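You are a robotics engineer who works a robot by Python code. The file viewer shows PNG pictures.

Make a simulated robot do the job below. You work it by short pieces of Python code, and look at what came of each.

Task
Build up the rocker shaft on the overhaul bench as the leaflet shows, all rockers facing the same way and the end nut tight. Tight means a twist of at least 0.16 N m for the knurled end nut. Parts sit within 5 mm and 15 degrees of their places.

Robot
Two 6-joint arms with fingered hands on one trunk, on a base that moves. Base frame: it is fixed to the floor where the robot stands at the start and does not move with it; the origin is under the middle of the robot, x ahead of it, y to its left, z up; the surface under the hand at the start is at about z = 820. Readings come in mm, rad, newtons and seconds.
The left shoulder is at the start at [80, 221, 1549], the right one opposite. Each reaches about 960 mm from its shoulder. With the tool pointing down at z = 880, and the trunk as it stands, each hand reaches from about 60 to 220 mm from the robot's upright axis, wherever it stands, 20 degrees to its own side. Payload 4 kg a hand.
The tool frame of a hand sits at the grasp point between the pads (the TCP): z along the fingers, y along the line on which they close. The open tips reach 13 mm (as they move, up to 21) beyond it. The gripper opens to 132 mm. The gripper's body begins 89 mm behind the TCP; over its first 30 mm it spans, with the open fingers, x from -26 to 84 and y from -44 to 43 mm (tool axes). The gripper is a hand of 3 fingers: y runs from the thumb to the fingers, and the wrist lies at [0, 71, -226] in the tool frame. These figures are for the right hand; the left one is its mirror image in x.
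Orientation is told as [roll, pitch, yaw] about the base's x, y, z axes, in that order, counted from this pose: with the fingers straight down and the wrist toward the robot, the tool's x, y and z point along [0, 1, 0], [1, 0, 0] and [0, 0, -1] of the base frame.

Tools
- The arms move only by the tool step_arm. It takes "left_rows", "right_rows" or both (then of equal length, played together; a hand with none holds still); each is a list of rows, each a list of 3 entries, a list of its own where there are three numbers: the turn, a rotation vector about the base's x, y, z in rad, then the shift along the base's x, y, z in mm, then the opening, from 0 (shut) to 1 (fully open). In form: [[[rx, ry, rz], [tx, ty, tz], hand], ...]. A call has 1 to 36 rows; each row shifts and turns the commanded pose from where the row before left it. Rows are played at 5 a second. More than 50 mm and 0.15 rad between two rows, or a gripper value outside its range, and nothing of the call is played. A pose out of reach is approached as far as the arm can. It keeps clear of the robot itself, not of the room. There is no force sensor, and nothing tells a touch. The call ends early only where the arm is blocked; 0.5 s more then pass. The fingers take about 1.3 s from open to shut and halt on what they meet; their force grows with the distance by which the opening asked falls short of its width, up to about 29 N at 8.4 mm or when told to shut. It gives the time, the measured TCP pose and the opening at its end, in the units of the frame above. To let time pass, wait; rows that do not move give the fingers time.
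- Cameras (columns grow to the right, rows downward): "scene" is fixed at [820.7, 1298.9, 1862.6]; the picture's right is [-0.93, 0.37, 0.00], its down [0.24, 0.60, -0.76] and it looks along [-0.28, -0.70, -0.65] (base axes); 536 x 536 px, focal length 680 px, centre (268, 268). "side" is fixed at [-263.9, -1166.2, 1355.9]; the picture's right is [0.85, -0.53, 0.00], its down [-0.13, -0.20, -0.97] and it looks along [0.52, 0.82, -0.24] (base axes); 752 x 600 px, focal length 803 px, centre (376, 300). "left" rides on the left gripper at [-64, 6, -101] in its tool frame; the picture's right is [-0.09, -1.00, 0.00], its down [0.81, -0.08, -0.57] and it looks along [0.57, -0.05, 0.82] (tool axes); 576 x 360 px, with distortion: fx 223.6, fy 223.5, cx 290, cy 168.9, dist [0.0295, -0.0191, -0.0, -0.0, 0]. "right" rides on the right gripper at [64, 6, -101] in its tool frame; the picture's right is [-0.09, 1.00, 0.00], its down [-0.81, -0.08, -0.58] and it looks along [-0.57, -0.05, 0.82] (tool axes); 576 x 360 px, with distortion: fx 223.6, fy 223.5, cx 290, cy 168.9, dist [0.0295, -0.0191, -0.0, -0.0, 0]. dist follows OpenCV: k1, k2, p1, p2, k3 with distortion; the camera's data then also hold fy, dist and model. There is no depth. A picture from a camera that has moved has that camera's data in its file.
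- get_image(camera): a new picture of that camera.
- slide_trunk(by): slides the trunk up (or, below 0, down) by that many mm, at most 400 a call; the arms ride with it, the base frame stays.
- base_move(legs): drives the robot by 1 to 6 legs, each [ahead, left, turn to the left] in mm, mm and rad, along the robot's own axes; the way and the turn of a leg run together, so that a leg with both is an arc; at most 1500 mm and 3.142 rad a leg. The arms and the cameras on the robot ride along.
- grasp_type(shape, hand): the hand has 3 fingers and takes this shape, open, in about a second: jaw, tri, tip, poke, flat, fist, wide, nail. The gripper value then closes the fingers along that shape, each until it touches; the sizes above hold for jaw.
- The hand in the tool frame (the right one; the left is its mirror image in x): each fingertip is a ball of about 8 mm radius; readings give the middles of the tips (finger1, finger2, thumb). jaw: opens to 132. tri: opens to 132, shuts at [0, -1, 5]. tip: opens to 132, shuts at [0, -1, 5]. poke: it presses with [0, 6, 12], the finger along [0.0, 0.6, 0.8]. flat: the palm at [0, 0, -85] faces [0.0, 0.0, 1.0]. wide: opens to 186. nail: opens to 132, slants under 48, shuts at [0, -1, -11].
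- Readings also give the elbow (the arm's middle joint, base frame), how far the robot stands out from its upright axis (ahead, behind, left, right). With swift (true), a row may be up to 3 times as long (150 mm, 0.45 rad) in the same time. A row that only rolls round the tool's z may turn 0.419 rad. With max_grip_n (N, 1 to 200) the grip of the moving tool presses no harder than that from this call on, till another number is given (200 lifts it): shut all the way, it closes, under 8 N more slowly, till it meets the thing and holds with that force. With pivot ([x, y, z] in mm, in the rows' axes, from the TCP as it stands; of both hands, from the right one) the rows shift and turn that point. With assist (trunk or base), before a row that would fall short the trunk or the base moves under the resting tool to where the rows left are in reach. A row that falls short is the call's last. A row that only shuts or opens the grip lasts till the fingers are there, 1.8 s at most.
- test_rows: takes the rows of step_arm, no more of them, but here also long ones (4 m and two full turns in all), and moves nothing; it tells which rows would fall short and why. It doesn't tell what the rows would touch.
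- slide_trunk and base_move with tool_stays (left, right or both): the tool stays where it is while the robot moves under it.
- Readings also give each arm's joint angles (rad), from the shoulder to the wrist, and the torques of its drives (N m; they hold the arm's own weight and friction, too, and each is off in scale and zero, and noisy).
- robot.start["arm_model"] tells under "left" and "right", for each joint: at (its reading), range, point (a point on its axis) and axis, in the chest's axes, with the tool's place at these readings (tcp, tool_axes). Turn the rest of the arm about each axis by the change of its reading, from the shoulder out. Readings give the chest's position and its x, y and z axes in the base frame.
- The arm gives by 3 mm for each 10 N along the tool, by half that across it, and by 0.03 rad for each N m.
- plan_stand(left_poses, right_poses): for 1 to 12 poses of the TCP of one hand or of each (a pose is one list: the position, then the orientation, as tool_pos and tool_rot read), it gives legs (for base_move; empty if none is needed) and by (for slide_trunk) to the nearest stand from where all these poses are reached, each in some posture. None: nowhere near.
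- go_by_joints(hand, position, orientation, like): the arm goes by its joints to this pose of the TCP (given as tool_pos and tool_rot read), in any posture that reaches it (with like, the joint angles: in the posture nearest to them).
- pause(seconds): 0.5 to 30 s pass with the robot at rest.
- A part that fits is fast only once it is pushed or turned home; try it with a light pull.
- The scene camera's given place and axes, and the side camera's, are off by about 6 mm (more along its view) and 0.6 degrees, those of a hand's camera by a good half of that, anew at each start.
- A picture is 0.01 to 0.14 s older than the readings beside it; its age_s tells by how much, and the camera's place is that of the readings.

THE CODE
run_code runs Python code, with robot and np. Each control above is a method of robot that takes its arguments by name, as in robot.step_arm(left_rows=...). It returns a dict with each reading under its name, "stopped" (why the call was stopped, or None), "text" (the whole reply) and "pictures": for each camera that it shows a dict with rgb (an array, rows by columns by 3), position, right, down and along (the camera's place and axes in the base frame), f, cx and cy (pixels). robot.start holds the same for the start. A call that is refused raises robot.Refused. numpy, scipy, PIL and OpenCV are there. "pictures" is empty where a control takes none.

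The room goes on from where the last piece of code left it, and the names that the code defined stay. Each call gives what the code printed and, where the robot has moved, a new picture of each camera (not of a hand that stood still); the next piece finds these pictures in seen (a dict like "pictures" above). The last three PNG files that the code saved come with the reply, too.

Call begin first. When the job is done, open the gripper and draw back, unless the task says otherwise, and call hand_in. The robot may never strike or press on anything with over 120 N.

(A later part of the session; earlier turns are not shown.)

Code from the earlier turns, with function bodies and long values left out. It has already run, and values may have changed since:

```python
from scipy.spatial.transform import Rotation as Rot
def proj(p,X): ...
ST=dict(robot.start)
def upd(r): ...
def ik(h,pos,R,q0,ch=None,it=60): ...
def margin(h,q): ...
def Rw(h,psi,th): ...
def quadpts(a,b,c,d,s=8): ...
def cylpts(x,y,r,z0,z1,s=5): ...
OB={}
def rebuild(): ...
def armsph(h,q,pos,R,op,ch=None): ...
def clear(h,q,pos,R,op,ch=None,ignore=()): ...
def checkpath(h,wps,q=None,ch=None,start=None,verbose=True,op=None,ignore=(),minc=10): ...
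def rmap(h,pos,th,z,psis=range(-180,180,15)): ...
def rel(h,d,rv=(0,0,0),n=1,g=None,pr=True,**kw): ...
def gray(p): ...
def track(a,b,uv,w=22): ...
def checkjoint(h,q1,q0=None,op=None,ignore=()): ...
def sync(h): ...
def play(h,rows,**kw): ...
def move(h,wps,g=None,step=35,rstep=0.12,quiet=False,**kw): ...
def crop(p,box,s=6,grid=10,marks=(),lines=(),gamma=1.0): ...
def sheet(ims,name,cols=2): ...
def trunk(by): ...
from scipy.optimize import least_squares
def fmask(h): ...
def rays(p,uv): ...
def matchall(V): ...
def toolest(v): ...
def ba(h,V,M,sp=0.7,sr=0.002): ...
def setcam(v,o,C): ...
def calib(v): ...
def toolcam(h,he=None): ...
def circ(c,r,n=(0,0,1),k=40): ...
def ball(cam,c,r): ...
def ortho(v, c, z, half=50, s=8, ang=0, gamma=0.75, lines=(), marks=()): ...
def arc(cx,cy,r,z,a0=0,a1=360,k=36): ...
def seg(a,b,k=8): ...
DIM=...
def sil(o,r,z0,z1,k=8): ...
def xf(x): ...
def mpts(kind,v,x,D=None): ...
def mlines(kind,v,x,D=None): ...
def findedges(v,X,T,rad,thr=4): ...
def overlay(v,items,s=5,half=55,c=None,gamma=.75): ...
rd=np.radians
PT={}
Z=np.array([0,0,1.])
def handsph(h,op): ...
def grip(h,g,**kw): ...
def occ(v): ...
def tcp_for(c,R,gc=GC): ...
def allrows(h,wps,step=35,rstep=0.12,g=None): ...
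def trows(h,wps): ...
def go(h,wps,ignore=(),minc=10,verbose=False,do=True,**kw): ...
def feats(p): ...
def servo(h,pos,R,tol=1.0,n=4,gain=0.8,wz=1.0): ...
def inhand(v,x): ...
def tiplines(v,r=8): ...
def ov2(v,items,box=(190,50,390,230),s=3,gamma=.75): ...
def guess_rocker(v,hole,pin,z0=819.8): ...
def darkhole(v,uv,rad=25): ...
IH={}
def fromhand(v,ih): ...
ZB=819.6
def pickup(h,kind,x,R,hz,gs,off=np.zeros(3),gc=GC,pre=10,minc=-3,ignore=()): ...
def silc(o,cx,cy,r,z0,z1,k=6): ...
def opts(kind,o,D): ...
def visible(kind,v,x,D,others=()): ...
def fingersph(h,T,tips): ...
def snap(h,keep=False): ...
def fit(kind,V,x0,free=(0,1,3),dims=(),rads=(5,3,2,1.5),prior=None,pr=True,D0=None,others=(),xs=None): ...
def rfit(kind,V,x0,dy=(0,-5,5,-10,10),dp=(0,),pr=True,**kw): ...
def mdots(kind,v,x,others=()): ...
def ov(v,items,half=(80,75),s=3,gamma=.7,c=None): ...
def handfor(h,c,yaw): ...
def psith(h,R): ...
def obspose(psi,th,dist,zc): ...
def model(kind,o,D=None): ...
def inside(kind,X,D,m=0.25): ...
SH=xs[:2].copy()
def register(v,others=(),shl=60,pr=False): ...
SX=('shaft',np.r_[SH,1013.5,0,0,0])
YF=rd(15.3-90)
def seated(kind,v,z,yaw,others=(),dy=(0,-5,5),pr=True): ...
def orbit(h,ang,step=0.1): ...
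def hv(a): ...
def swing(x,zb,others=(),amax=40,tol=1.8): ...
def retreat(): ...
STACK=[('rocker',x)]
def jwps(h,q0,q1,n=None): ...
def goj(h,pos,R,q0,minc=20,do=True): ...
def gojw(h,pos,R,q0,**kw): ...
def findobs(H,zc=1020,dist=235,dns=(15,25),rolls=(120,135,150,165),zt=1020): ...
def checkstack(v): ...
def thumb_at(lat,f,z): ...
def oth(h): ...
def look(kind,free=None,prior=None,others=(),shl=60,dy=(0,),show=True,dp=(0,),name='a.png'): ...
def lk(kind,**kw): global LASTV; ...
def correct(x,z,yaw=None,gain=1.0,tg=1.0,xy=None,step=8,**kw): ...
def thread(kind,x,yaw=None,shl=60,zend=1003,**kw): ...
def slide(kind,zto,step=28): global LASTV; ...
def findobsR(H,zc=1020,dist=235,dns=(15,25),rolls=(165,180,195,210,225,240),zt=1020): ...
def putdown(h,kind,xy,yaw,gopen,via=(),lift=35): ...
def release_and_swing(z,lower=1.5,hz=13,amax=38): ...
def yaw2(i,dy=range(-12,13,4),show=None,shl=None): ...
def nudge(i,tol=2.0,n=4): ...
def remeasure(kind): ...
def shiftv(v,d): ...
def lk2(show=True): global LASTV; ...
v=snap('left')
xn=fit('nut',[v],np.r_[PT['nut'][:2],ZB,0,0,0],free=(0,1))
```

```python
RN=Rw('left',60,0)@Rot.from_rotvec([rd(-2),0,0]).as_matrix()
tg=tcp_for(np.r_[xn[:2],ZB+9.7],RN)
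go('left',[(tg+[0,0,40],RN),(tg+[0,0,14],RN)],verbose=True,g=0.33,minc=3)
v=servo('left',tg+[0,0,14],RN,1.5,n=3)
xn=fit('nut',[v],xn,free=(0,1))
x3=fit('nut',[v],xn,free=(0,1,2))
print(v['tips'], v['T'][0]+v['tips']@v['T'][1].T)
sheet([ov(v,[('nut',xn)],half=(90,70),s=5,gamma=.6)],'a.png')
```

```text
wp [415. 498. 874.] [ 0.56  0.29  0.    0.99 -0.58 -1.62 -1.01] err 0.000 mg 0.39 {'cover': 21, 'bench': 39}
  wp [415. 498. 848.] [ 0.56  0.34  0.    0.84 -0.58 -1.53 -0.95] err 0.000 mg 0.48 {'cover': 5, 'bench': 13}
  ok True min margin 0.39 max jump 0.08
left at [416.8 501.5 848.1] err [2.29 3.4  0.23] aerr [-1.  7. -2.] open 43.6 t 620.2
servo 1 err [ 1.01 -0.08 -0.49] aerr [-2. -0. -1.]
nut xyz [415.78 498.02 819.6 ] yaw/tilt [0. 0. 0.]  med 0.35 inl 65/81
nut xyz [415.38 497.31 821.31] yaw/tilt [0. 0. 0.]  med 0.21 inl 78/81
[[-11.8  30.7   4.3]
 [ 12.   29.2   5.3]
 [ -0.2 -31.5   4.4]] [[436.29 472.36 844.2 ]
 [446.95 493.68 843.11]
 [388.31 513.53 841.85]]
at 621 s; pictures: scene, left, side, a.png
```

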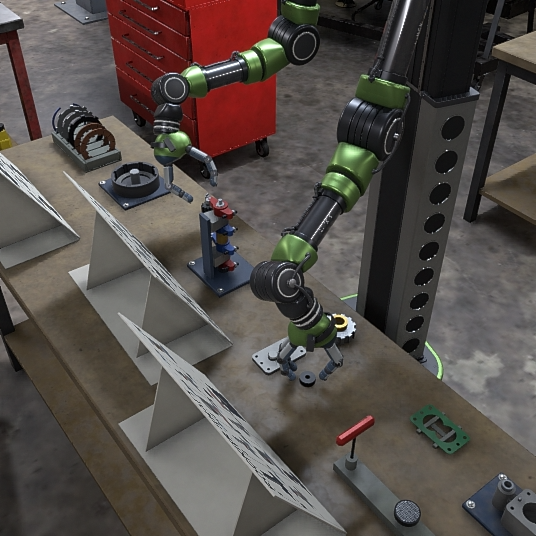

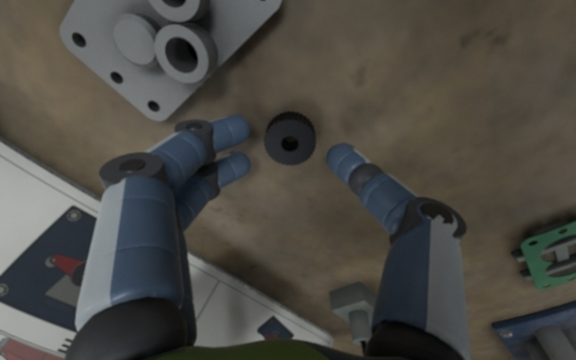

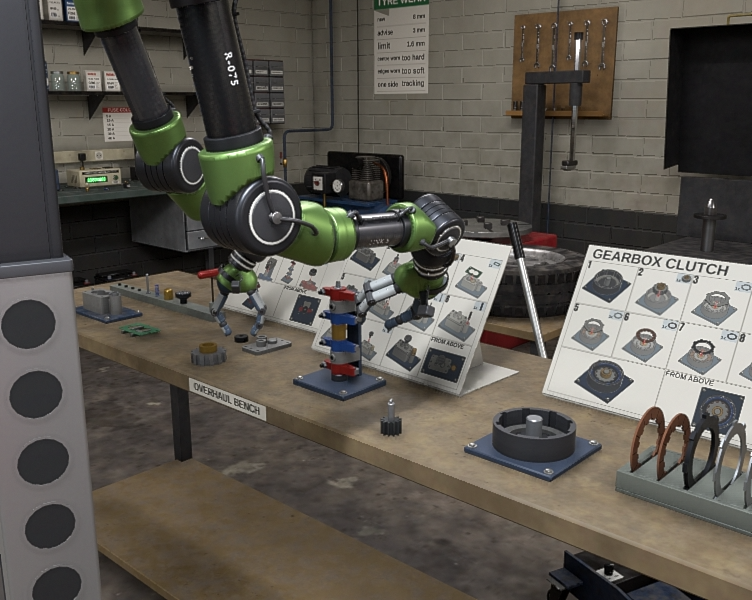

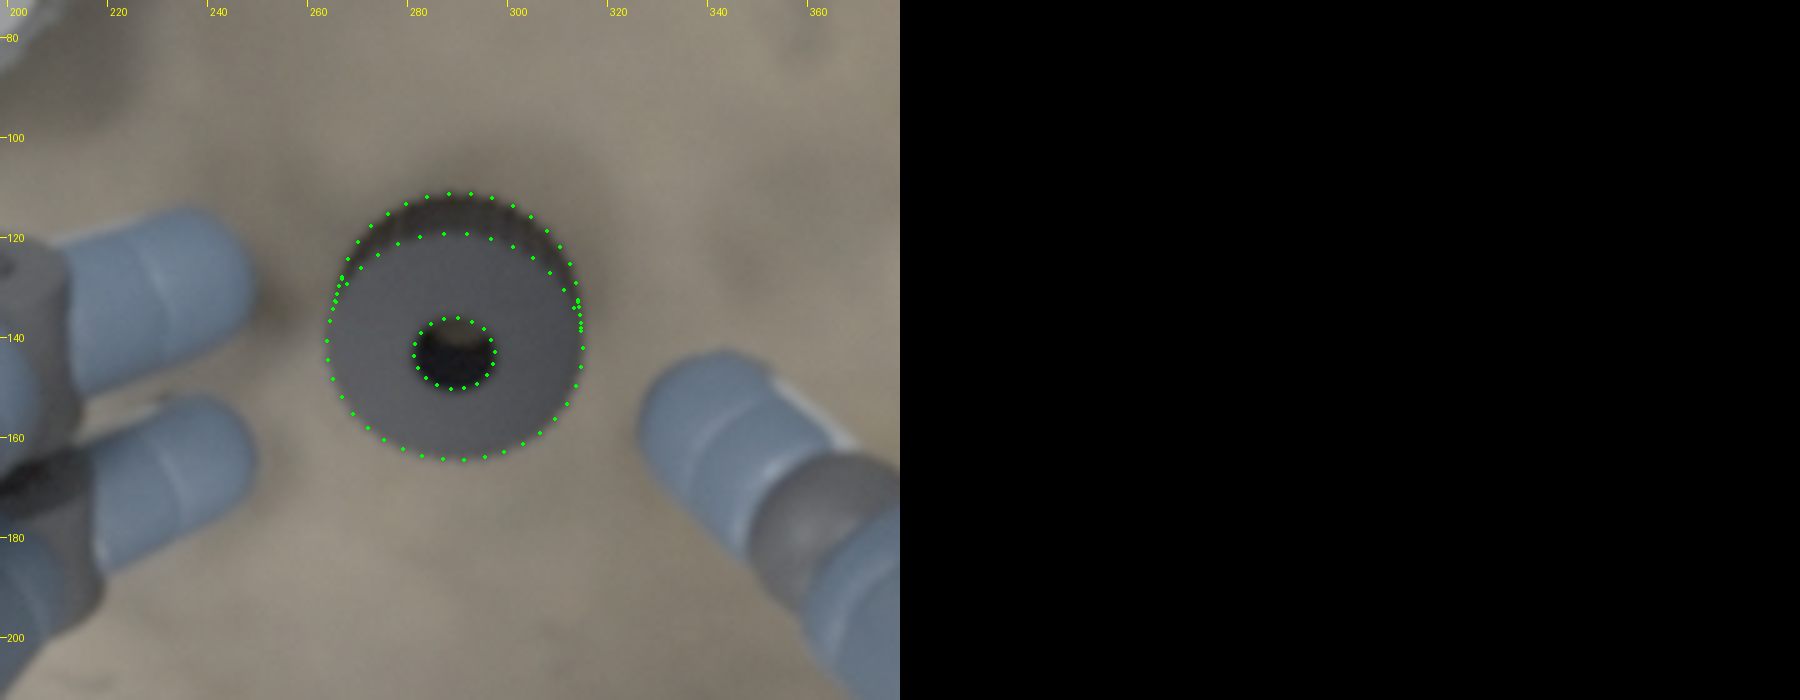

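```python
def unp(v,uv,z):
    from scipy.optimize import least_squares as ls
    s=ls(lambda p:proj(v,np.array([[p[0],p[1],z]]))[0]-np.array(uv),[420,470]);return np.r_[s.x,z]
for uv,z in (((163,120),825),((282,8),825),((183,50),842),((205,72),842),((213,45),842)): print(uv,unp(v,uv,z))
C,r=fingersph('left',(tg,RN),v['tips'])
bo=unp(v,(183,50),842)
print('boss clearance',min(np.linalg.norm(c[:2]-bo[:2])-14-rr for c,rr in zip(C,r) if c[2]-rr<845))
a_,b_=unp(v,(163,120),825),unp(v,(282,8),825);n_=np.cross(b_-a_,Z);n_/=np.linalg.norm(n_)
print('edge clearance',min(abs((c-a_)@n_)-rr for c,rr in zip(C,r) if c[2]-rr<828))
```

```text
(163, 120) [421.48 376.74 825.  ]
(282, 8) [416.86 372.41 825.  ]
(183, 50) [419.16 368.66 842.  ]
(205, 72) [412.89 377.65 842.  ]
(213, 45) [417.53 379.08 842.  ]
boss clearance 72.6640879843899
edge clearance 47.03073814054754
at 621 s; pictures: none, as the robot has not moved
```

```python
import cv2
def unp(v,uv,z):
    K=np.array([[223.6,0,290],[0,223.5,168.9],[0,0,1]]);n=cv2.undistortPoints(np.array([[uv]],float),K,np.array([0.0295,-0.0191,0,0,0]))[0,0]
    d=np.array(v['along'])+n[0]*np.array(v['right'])+n[1]*np.array(v['down']);p=np.array(v['position'])
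    return p+d*(z-p[2])/d[2]
for uv,z in (((289.5,143),832),((163,120),825),((282,8),825),((183,50),842),((205,72),842),((213,45),842)): print(uv,unp(v,uv,z),proj(v,unp(v,uv,z)[None]))
bo=unp(v,(183,50),842)
print('boss clearance',min(np.linalg.norm(c[:2]-bo[:2])-14-rr for c,rr in zip(C,r) if c[2]-rr<845))
a_,b_=unp(v,(163,120),825),unp(v,(282,8),825);n_=np.cross(b_-a_,Z);n_/=np.linalg.norm(n_)
print('edge clearance',min(abs((c-a_)@n_)-rr for c,rr in zip(C,r) if c[2]-rr<828))
```

```text
(289.5, 143) [415.59 497.79 832.  ] [289.5 143. ]
(163, 120) [482.01 456.31 825.  ] [163. 120.]
(282, 8) [391.64 436.31 825.  ] [282.   8.]
(183, 50) [436.91 432.35 842.  ] [183.  50.]
(205, 72) [433.55 443.71 842.  ] [205.  72.]
(213, 45) [423.54 436.17 842.  ] [213.  45.]
boss clearance 6.810063857243005
edge clearance 13.53875382181069
at 621 s; pictures: none, as the robot has not moved
```

```python
RN=Rw('left',72,0)@Rot.from_rotvec([rd(-1),0,0]).as_matrix()
tg=tcp_for(np.r_[xn[:2],ZB+10.0],RN)
C,r=fingersph('left',(tg,RN),v['tips'])
print('boss clearance',min(np.linalg.norm(c[:2]-bo[:2])-14-rr for c,rr in zip(C,r) if c[2]-rr<845))
go('left',[(tg+[0,0,13],RN)],minc=-1,quiet=True)
v=servo('left',tg+[0,0,13],RN,1.5,n=3)
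xn=fit('nut',[v],xn,free=(0,1));tg=tcp_for(np.r_[xn[:2],ZB+10.0],RN)
rel('left',tg-v['T'][0],n=3)
for i in range(4):
    v=snap('left');xn=fit('nut',[v],xn,free=(0,1),pr=False);e=tcp_for(np.r_[xn[:2],ZB+10.0],RN)-v['T'][0];print(e)
    if np.linalg.norm(e[:2])<1.1 and abs(e[2])<0.8: break
    if i<3: rel('left',e*.7,pr=False)
x3=fit('nut',[v],xn,free=(0,1,2))
print(v['tips'], v['T'][0]+v['tips']@v['T'][1].T)
sheet([ov(v,[('nut',xn)],half=(90,70),s=5,gamma=.6)],'a.png')
```

```text
boss clearance 17.22340528469481
servo 2 err [-0.28  0.64 -0.85] aerr [-2.  2.  5.]
nut xyz [415.84 498.19 819.6 ] yaw/tilt [0. 0. 0.]  med 0.33 inl 62/82
cmd [  0.34  -0.48 -12.15] got [  1.7  -1.9 -11.7] rot [0. 0. 0.] pos [415.5 496.8 834.7] open 43.6 t 623.7
[-1.01  2.06 -1.06]
[-0.28  0.87 -1.57]
[ 1.27  0.37 -0.41]
[ 0.31 -0.51 -0.52]
nut xyz [415.58 497.19 821.74] yaw/tilt [0. 0. 0.]  med 0.19 inl 76/82
[[-11.8  30.7   4.3]
 [ 12.   29.2   5.3]
 [ -0.2 -31.5   4.4]] [[440.36 478.46 830.89]
 [446.14 501.59 829.78]
 [384.59 508.33 829.85]]
at 626 s; pictures: scene, left, side, a.png
```

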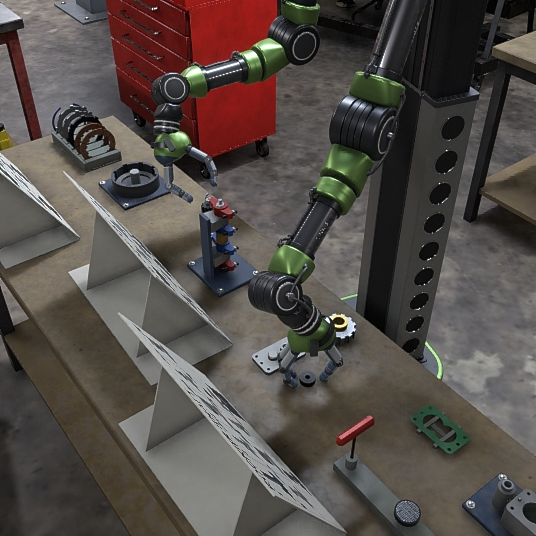

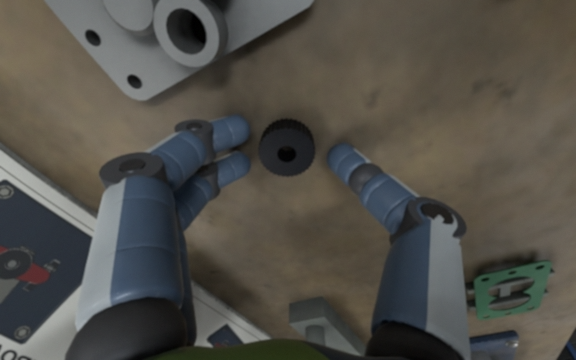

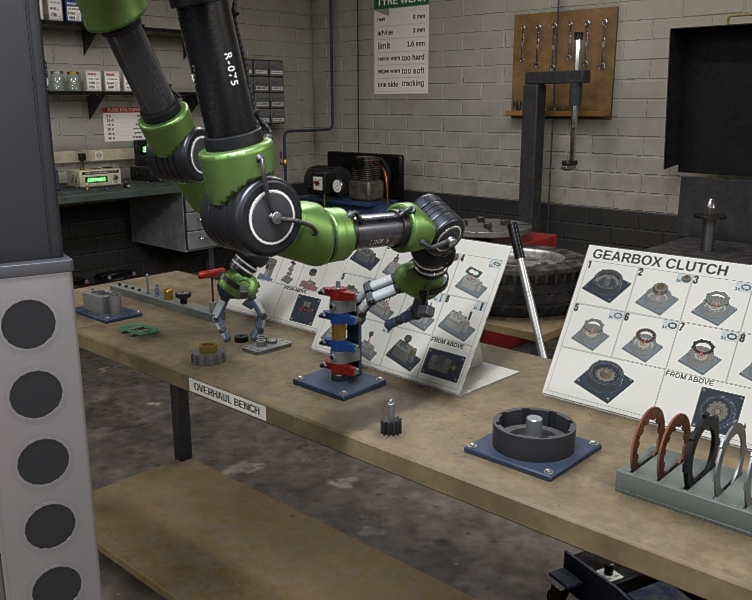

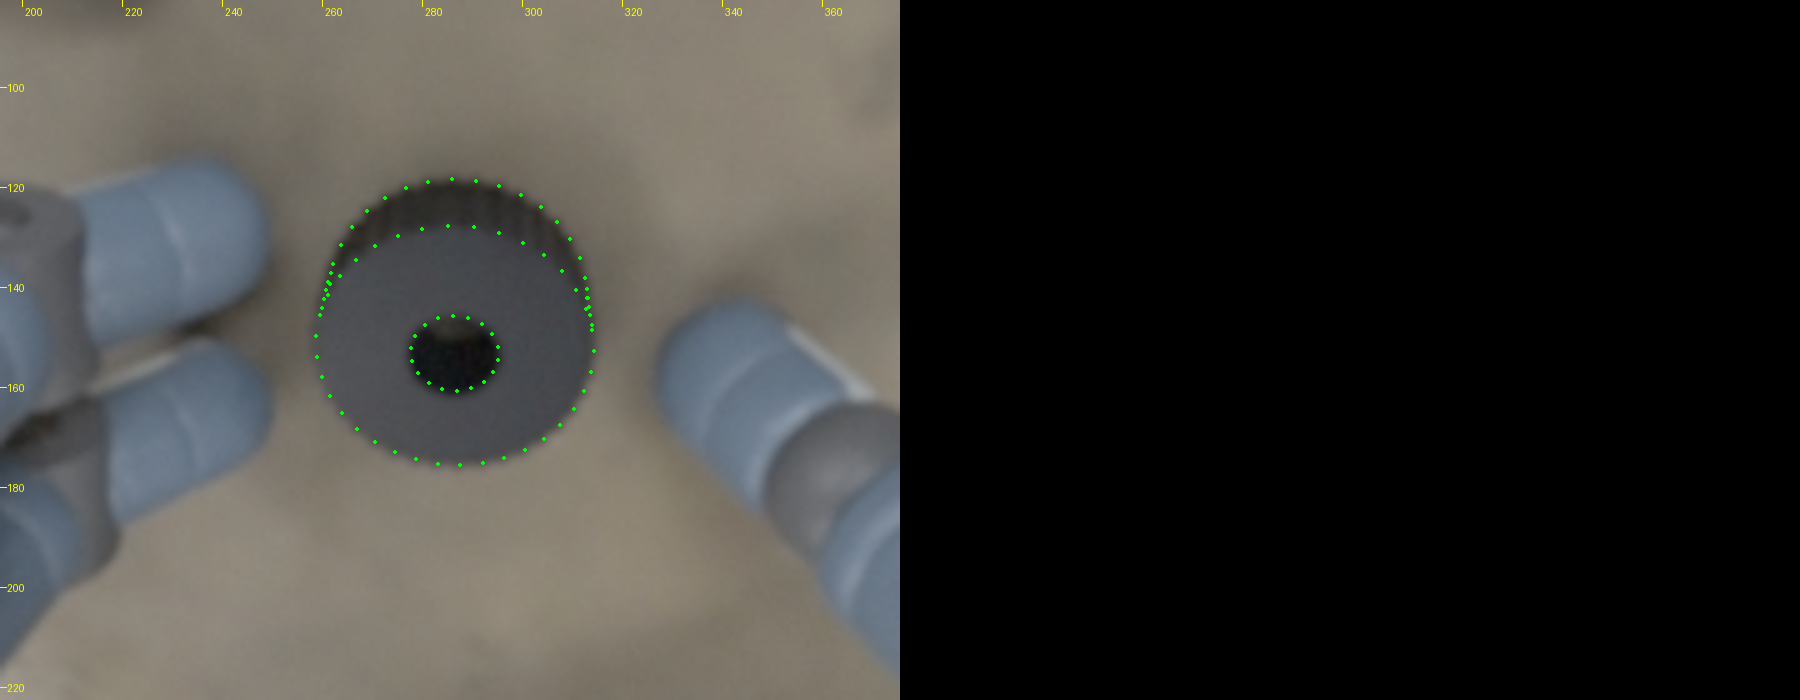

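```python
for g in (0.27,0.235,0.21,0.185): grip('left',g)
upd(robot.pause(seconds=0.5))
v=snap('left');x=fit('nut',[v],x3,free=(0,1,2,4,5),prior={2:1.5,4:.05,5:.05});IH['left']=inhand(v,x);print(IH['left'][0])
sheet([ov(v,[('nut',x)],half=(90,70),s=5,gamma=.6)],'a.png')
```

```text
left open 36.3 [[-12.3, 27.4, 6.9], [11.3, 27.6, 6.1], [0.6, -27.5, 4.0]]
left open 30.4 [[-11.6, 22.9, 5.5], [11.7, 23.9, 4.8], [-0.3, -24.0, 4.0]]
left open 28.7 [[-12.2, 22.4, 5.9], [12.0, 22.1, 5.1], [0.3, -22.6, 4.8]]
left open 27.4 [[-11.6, 20.5, 4.3], [11.6, 20.2, 4.3], [0.5, -21.8, 2.6]]
nut xyz [416.45 497.63 821.53] yaw/tilt [ 0.   -0.22  0.23]  med 0.22 inl 56/64
[-0.16  1.68 13.3 ]
at 630 s; pictures: scene, left, side, a.png
```

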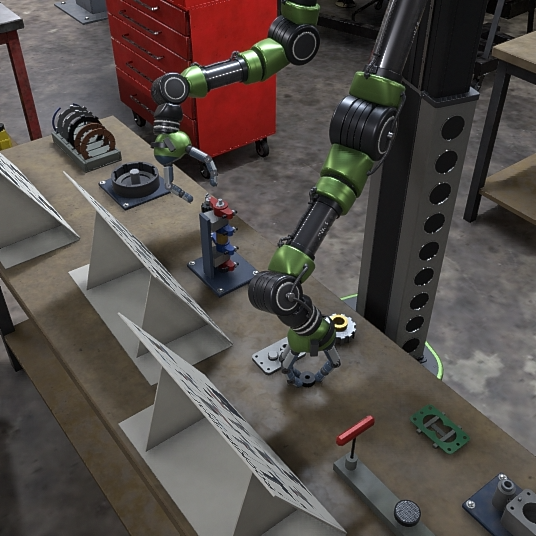

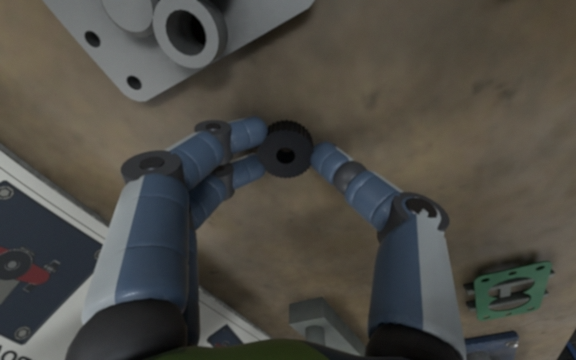

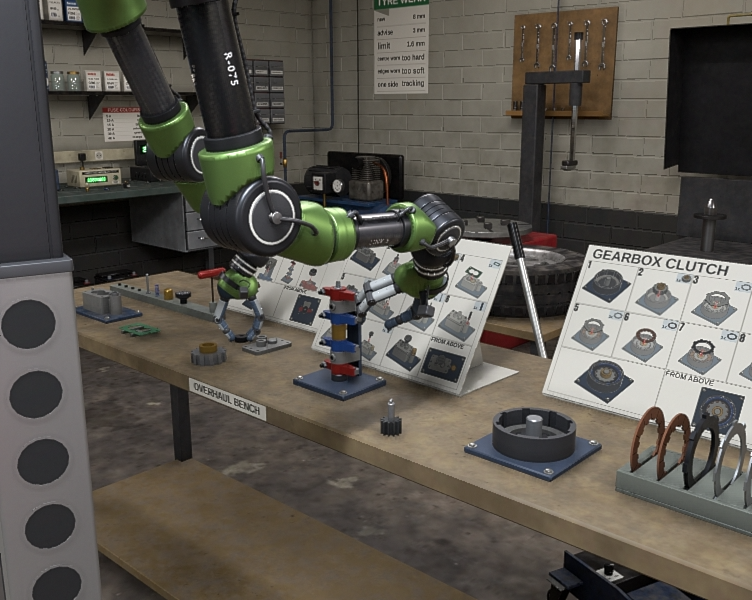

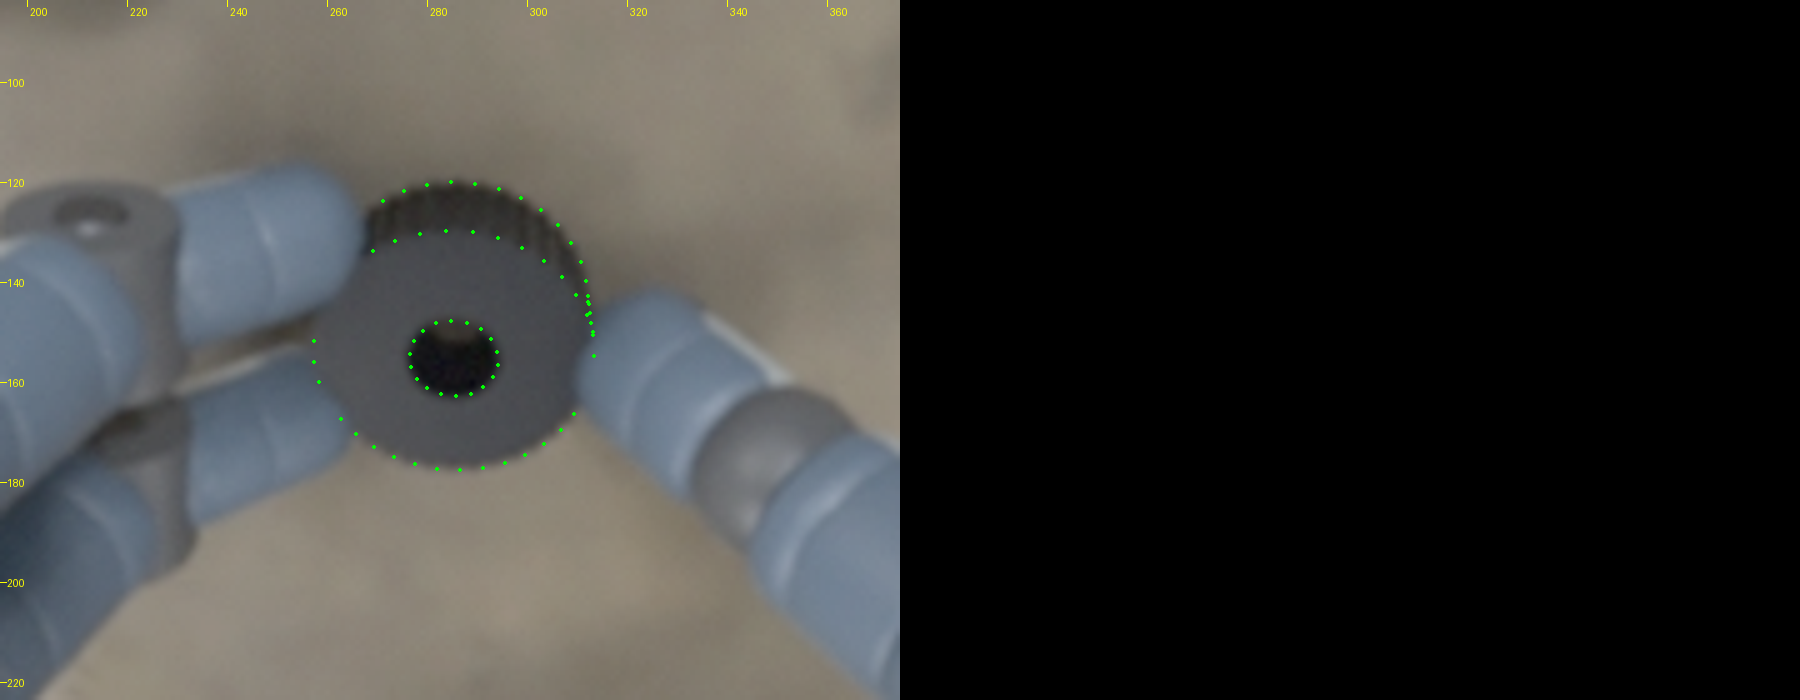

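```python
HH='left'
rel('left',[0,0,16],n=4);v,x=remeasure('nut')
rel('left',[0,0,44],n=5);v,x=remeasure('nut')
print(ST['left_opening'],IH['left'][0])
sheet([ov(v,[('nut',x)],half=(90,70),s=5,gamma=.6)],'a.png')
```

```text
cmd [ 0  0 16] got [ 1.7  0.2 13.9] rot [0. 0. 0.] pos [415.4 498.9 848.8] open 26.5 t 631.6
nut xyz [417.13 497.95 835.61] yaw/tilt [ 0.04 -1.27  0.48]  med 0.21 inl 57/64
moved in hand [-0.17 -0.08  0.08]
cmd [ 0  0 44] got [-0.8 -1.1 44.9] rot [ 2. -1.  0.] pos [414.6 497.8 893.7] open 26.5 t 633.0
nut xyz [416.07 497.5  879.72] yaw/tilt [-0.05 -0.95  0.36]  med 0.21 inl 47/64
moved in hand [0.22 0.03 0.27]
26.5 [-0.11  1.63 13.65]
at 633 s; pictures: scene, left, side, a.png
```

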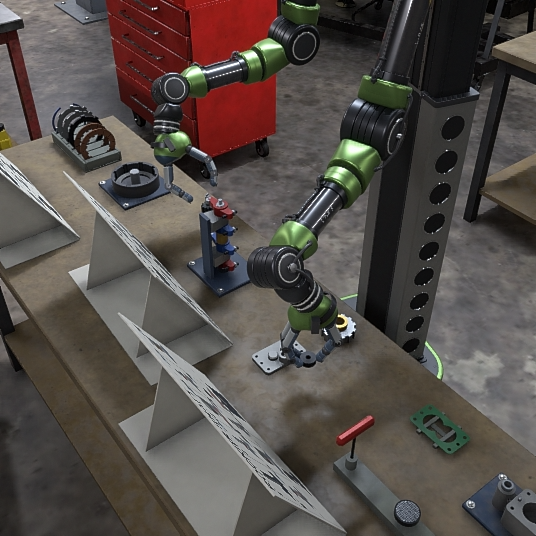

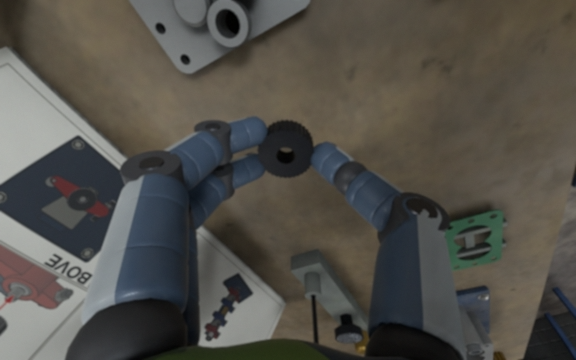

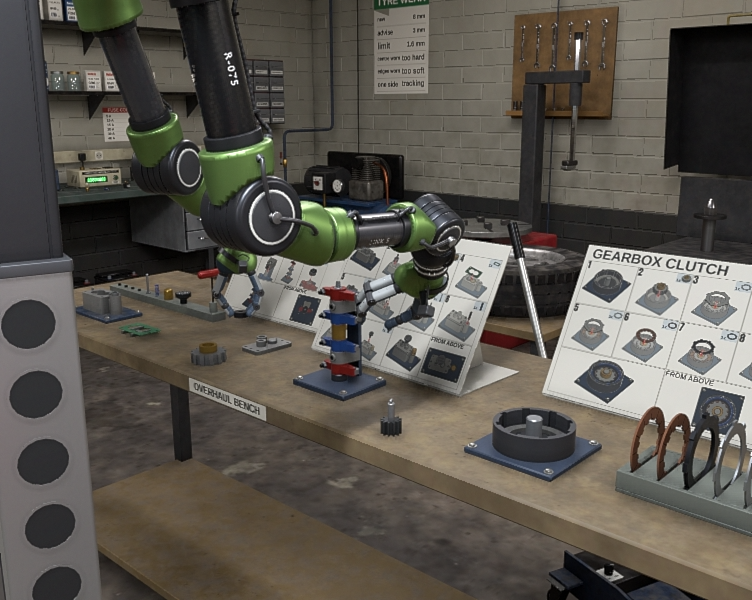

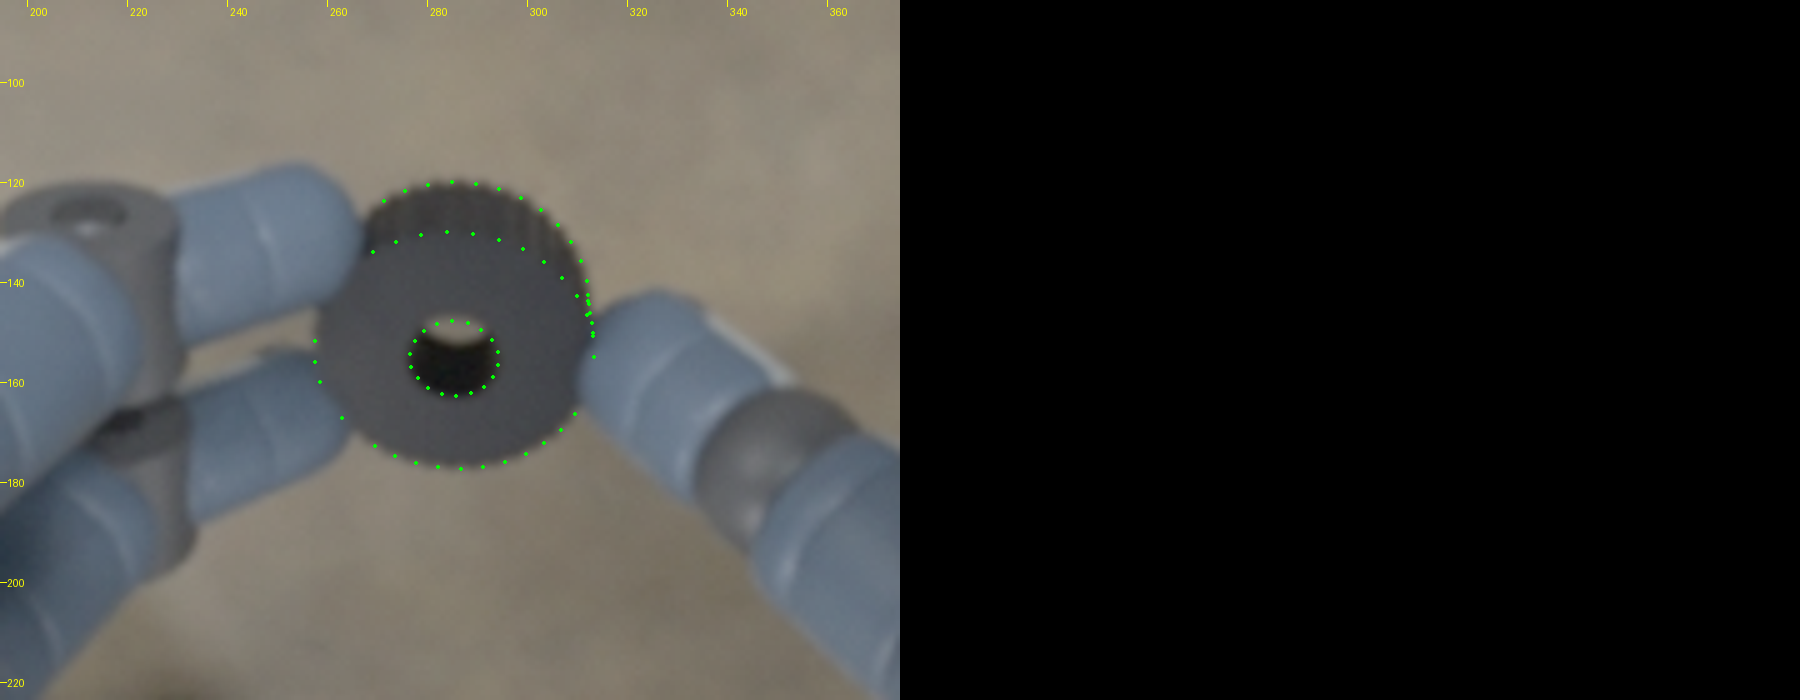

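```python
OB['stack']=np.vstack([OB['stack'],OB['stack'][(OB['stack'][:,2]>944)&(OB['stack'][:,2]<968)]+[0,0,44.5]]);rebuild()
def RV(psi): return Rw('left',psi,0)@Rot.from_rotvec([rd(-1),0,0]).as_matrix()
q=np.array([-0.5,0,0,1.8,-0.7,-1.6,-1.8])
for z in (1052,1038,1026):
  for psi in (-20,-25,-40,-55,-70,-85,-90):
    t=np.r_[SH,z];q,e=ik('left',t,RV(psi),q);print(z,psi,q,'%.2f'%margin('left',q),{k:round(x) for k,x in clear('left',q,t,RV(psi),44).items() if x<60})
```

```text
1052 -20 [-0.43  0.05  0.    1.82 -0.71 -1.86 -1.71] 0.15 {'shaft': 24, 'post': 43, 'stack': 26}
1052 -25 [-0.43  0.04  0.    1.84 -0.7  -1.8  -1.77] 0.20 {'shaft': 24, 'post': 42, 'stack': 26}
1052 -40 [-0.42 -0.01  0.    1.89 -0.65 -1.65 -1.98] 0.36 {'shaft': 24, 'post': 40, 'stack': 26}
1052 -55 [-0.4  -0.05  0.    1.94 -0.57 -1.5  -2.2 ] 0.51 {'shaft': 24, 'post': 39, 'stack': 27}
1052 -70 [-0.37 -0.09  0.    1.97 -0.44 -1.36 -2.45] 0.56 {'shaft': 24, 'post': 39, 'stack': 28}
1052 -85 [-0.33 -0.11  0.    2.   -0.27 -1.26 -2.73] 0.27 {'shaft': 24, 'post': 39, 'stack': 28}
1052 -90 [-0.31 -0.12  0.    2.   -0.21 -1.24 -2.83] 0.17 {'shaft': 24, 'post': 39, 'stack': 27}
1038 -20 [-0.43  0.04  0.    1.79 -0.71 -1.83 -1.68] 0.18 {'shaft': 18, 'post': 31, 'stack': 12}
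1038 -25 [-0.43  0.03  0.    1.81 -0.7  -1.77 -1.75] 0.23 {'shaft': 18, 'post': 30, 'stack': 12}
1038 -40 [-0.42 -0.02  0.    1.86 -0.65 -1.62 -1.95] 0.39 {'shaft': 18, 'post': 27, 'stack': 12}
1038 -55 [-0.4  -0.06  0.    1.9  -0.57 -1.46 -2.18] 0.55 {'shaft': 17, 'post': 26, 'stack': 14}
1038 -70 [-0.37 -0.09  0.    1.94 -0.44 -1.33 -2.43] 0.57 {'shaft': 18, 'post': 25, 'stack': 15}
1038 -85 [-0.33 -0.12  0.    1.96 -0.27 -1.22 -2.72] 0.29 {'shaft': 17, 'post': 25, 'stack': 15}
1038 -90 [-0.31 -0.12  0.    1.97 -0.21 -1.2  -2.82] 0.18 {'shaft': 17, 'post': 26, 'stack': 14}
1026 -20 [-0.43  0.04  0.    1.76 -0.7  -1.8  -1.66] 0.21 {'shaft': 12, 'post': 22, 'stack': 0, 'other': 60}
1026 -25 [-0.43  0.02  0.    1.78 -0.69 -1.75 -1.72] 0.26 {'shaft': 13, 'post': 20, 'stack': 0, 'other': 60}
1026 -40 [-0.42 -0.02  0.    1.83 -0.65 -1.59 -1.93] 0.42 {'shaft': 12, 'post': 16, 'stack': 1}
1026 -55 [-0.4  -0.06  0.    1.87 -0.57 -1.43 -2.16] 0.57 {'shaft': 12, 'post': 14, 'stack': 4}
1026 -70 [-0.37 -0.1   0.    1.91 -0.45 -1.29 -2.41] 0.59 {'shaft': 12, 'post': 14, 'stack': 6}
1026 -85 [-0.33 -0.12  0.    1.93 -0.28 -1.19 -2.7 ] 0.30 {'shaft': 12, 'post': 14, 'stack': 5}
1026 -90 [-0.31 -0.13  0.    1.94 -0.21 -1.16 -2.81] 0.19 {'shaft': 12, 'post': 14, 'stack': 4}
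at 633 s; pictures: none, as the robot has not moved
```

```python
RS=RV(-25);tS=np.r_[SH,1040]-RS@IH['left'][0]
go('left',[([416,497,905],RV(20)),([420,470,980],RV(-15)),([440,330,1065],RV(-28)),(tS+[0,0,6],RS),(tS,RS)],verbose=True)
v,x=remeasure('nut')
x=lk('nut',shl=3,others=STACK[5:7])
```

```text
wp [416. 497. 905.] [ 0.53  0.13  0.    1.3  -0.69 -1.34 -1.62] err 0.000 mg 0.66 {'cover': 43}
  wp [420. 470. 980.] [ 0.52 -0.02  0.    1.7  -0.5  -1.2  -2.28] err 0.000 mg 0.72 {}
  wp [ 440.  330. 1065.] [ 0.15 -0.1   0.    2.03 -0.53 -1.49 -2.29] err 0.000 mg 0.52 {}
  wp [ 460.  121. 1060.] [-0.43  0.04  0.    1.86 -0.71 -1.82 -1.79] err 0.000 mg 0.19 {'shaft': 22, 'stack': 34}
  wp [ 460.  121. 1054.] [-0.43  0.04  0.    1.85 -0.7  -1.8  -1.78] err 0.000 mg 0.20 {'shaft': 21, 'post': 45, 'stack': 28}
  ok True min margin 0.19 max jump 0.08
left at [ 461.9  122.4 1053.9] err [1.64 1.   0.28] aerr [ 5. -2. -3.] open 26.1 t 638.7
nut xyz [ 461.45  121.14 1037.9 ] yaw/tilt [-97.41  -0.48  -2.64]  med 0.28 inl 37/62
moved in hand [ 0.93 -0.29  1.3 ]
code34:6: RuntimeWarning: invalid value encountered in divide
  a=np.array(a,float);b=np.array(b,float);t=np.linspace(0,1,k)[:,None];return a+(b-a)*t,np.tile((b-a)/np.linalg.norm(b-a),(k,1))
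Traceback (most recent call last):
  File "code85", line 9, in look
    for v in(a,b): register(v,[(kind,xp)]+list(others),shl)
                   ~~~~~~~~^^^^^^^^^^^^^^^^^^^^^^^^^^^^^^^^
  File "code57", line 27, in register
    x2=fit('shaft',[v],xs,free=(0,1,2),prior={0:1.,1:1.,2:1.},D0=dict(shl=shl),others=others,pr=pr,rads=(4,2.5,1.5))
  File "code51", line 98, in fit
    s=least_squares(res,np.r_[x[free],[D[k] for k in dims]],loss='cauchy' if rad<=2 else 'soft_l1',f_scale=0.4,x_scale=[1 if k<3 else .03 for k in free]+[1]*len(dims))
  File "code51", line 95, in res
    r=np.concatenate([((proj(v,(opts(kind,o,D2)[0][vis] if dims else X)@R.T+t)-e[0])*e[1]).sum(1)*e[2] for v,o,vis,X,e in E])
ValueError: need at least one array to concatenate
at 639 s; pictures: scene, left, side
```

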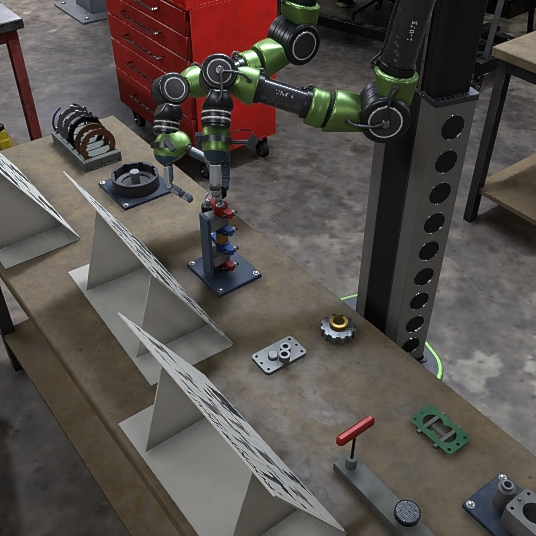

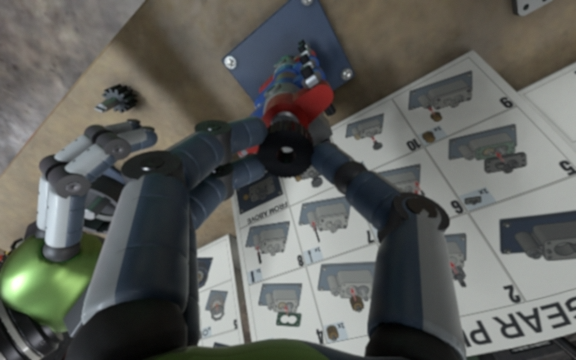

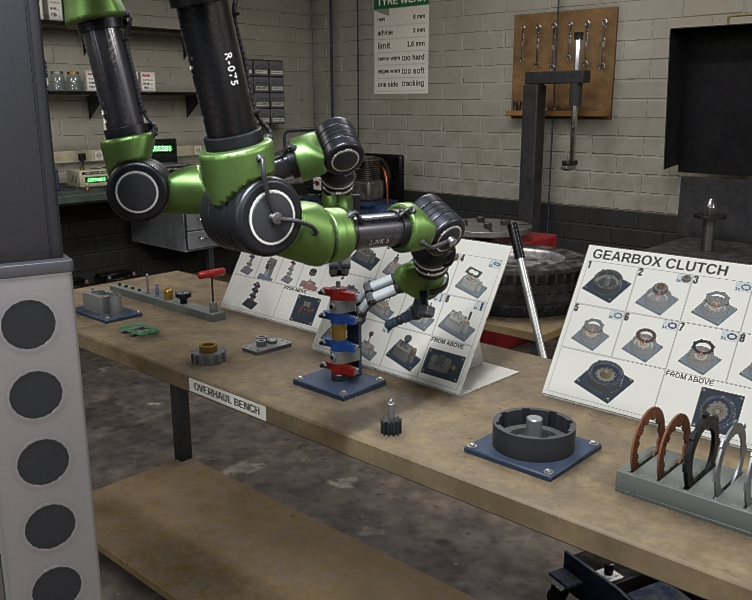

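```python
IHN=(np.array([-0.11,1.63,13.5]),RN.T@np.eye(3))
a=snap('left');b=snap('right');xp=fromhand(a,IHN);print(xp)
objs=[('nut',xp),SX]+STACK[4:7]
sheet([ov(a,objs,half=(60,70),s=6,c=np.r_[SH,1020],gamma=.55),ov(b,objs,half=(55,45),s=8,c=np.r_[SH,1020],gamma=.55)],'a.png')
print(SX)
```

```text
[ 460.49  121.28 1039.35   -1.7     0.     -0.  ]
('shaft', array([ 459.38,  119.75, 1013.5 ,    0.  ,    0.  ,    0.  ]))
at 639 s; pictures: a.png
```

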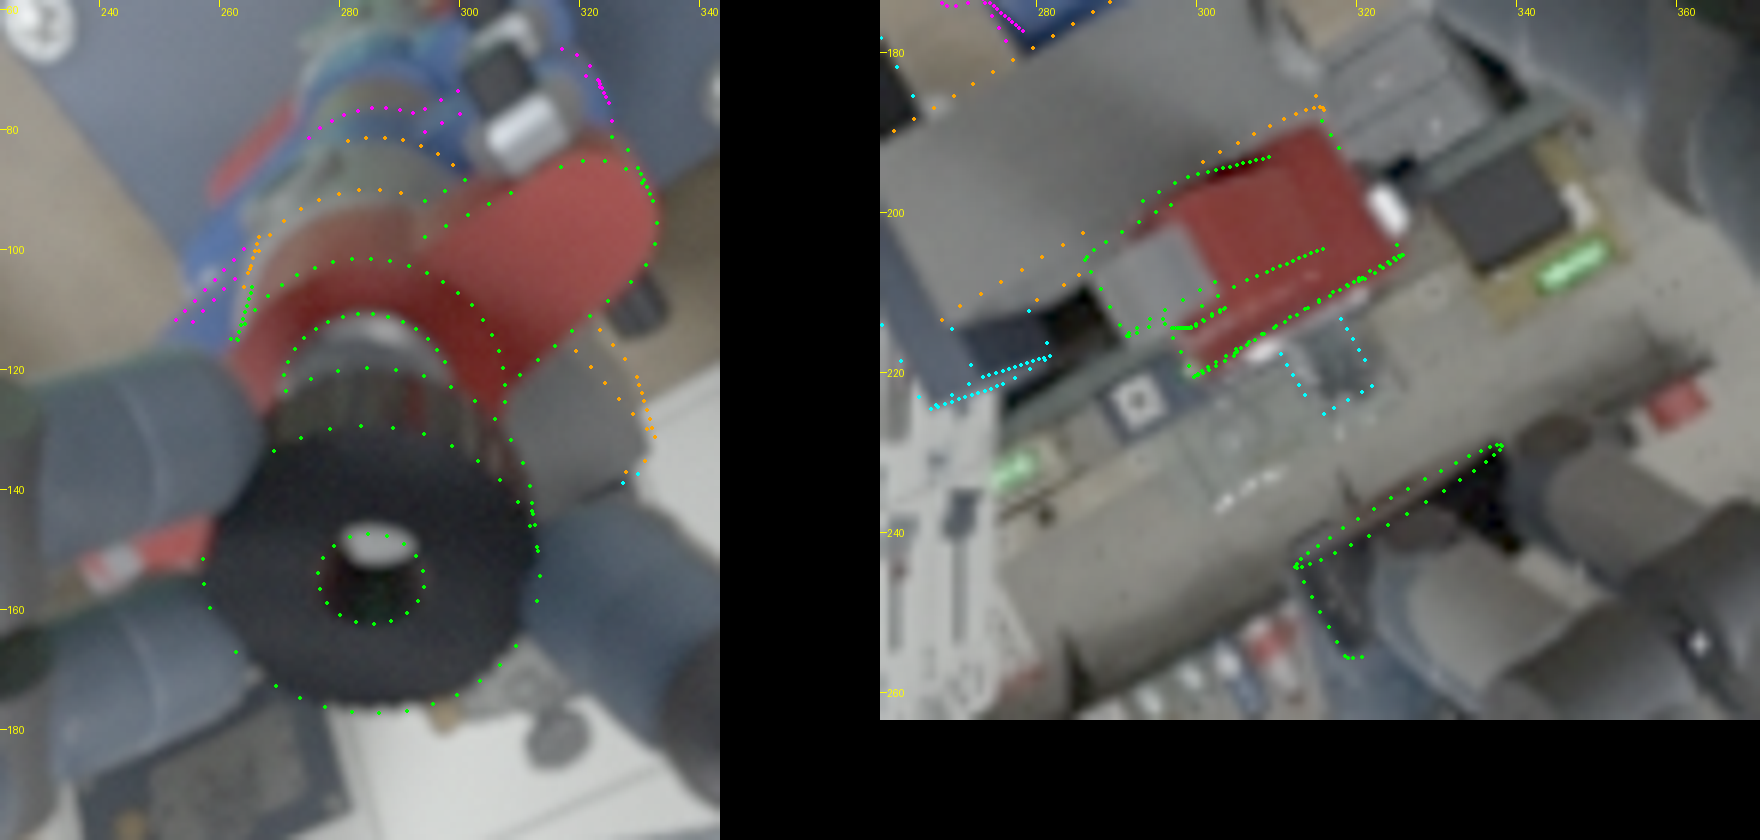

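```python
def circ(c,r,n=72):
    a=np.linspace(0,2*np.pi,n,endpoint=False);return np.array(c)+r*np.c_[np.cos(a),np.sin(a),0*a],np.c_[-np.sin(a),np.cos(a),0*a]
def vispts(v,X,others,mg=-0.8):
    d=v['position']-X;L=np.linalg.norm(d,axis=1);d=d/L[:,None];s=np.r_[np.arange(1.0,20,.5),np.arange(20,90,1.)]
    W=X[:,None]+s[None,:,None]*d[:,None];vis=np.ones(len(X),bool)
    for k2,x2 in others:
        t2,R2=xf(x2);vis&=~inside(k2,(W-t2)@R2,DIM,mg).any(1)
    C,r=v['sph'];rel_=C[None]-X[:,None];al=np.einsum('nmk,nk->nm',rel_,d)
    dist=np.sqrt(np.maximum((rel_**2).sum(2)-np.maximum(al,0)**2,0))
    return vis&~((dist<r[None]+0.8)&(al>-3)&(al<L[:,None])).any(1)
def fitpts(v,X,T,free,prior,rads=(4,2.5,1.5)):
    d=np.zeros(3);free=list(free)
    for rad in rads:
        e=findedges(v,X+d,T,rad)
        def res(y):
            dd=d.copy();dd[free]=y
            return np.r_[((proj(v,X+dd)-e[0])*e[1]).sum(1)*e[2],0.3*y/np.array(prior)]
        s=least_squares(res,d[free],loss='cauchy' if rad<=2 else 'soft_l1',f_scale=0.4);d[free]=s.x
    w=e[2];r=np.abs(s.fun[:len(w)][w>0]/w[w>0]);return d,(int((r<.6).sum()),len(w))
def objpts(v,objs,allobjs,D=None):
    XX=[];TT=[]
    for k,x in objs:
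        D2=dict(DIM);D2.update(D or {});o,vis=visible(k,v,x,D2,[u for u in allobjs if u[1] is not x]);X,T=opts(k,o,D2);t,R=xf(x)
        XX.append(X[vis]@R.T+t);TT.append(T[vis]@R.T)
    return np.vstack(XX),np.vstack(TT)
ZT=STACK[6][1][2]+22
def hubpts(v,xn):
    X,T=circ(np.r_[SH,ZT],16);X2,T2=circ(np.r_[SH,ZT],10.0,48);X=np.vstack([X,X2]);T=np.vstack([T,T2])
    vis=vispts(v,X,[('nut',xn)]);return X[vis],T[vis]
# static right camera: register once on the stack
b=snap('right');al=[('nut',xp),SX]+STACK
X,T=objpts(b,[SX,STACK[6],STACK[5],STACK[4],STACK[3]],al,dict(shl=60));d,q=fitpts(b,X,T,(0,1,2),(2,2,2));print(d,q);shiftv(b,-d)
B0=dict(b)
xb=fit('nut',[b],xp,free=(0,2),prior={0:2,2:3},rads=(4,2.5,1.5))
a=snap('left');shiftv(a,np.array([0,0,xb[2]-fromhand(a,IHN)[2]]));xp=fromhand(a,IHN)
X,T=hubpts(a,xp);d,q=fitpts(a,X,T,(0,1),(3,3));print(d,q);shiftv(a,-d);xp=fromhand(a,IHN);print(xp[:2]-SH,xp[2],'right cam',xb[0]-SH[0])
objs=[('nut',xp),SX]+STACK[5:7]
sheet([ov(a,objs,half=(50,55),s=8,c=np.r_[SH,1025],gamma=.55),ov(b,objs,half=(45,40),s=10,c=np.r_[SH,1022],gamma=.55)],'a.png')
```

```text
[-0.23  0.29  0.71] (217, 384)
nut xyz [ 461.4   121.28 1037.5 ] yaw/tilt [-97.14   0.26  -0.14]  med 0.32 inl 34/46
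[-0.16  0.2   0.  ] (34, 51)
[1.27 1.33] 1037.499822913269 right cam 2.022604398371186
at 639 s; pictures: a.png
```

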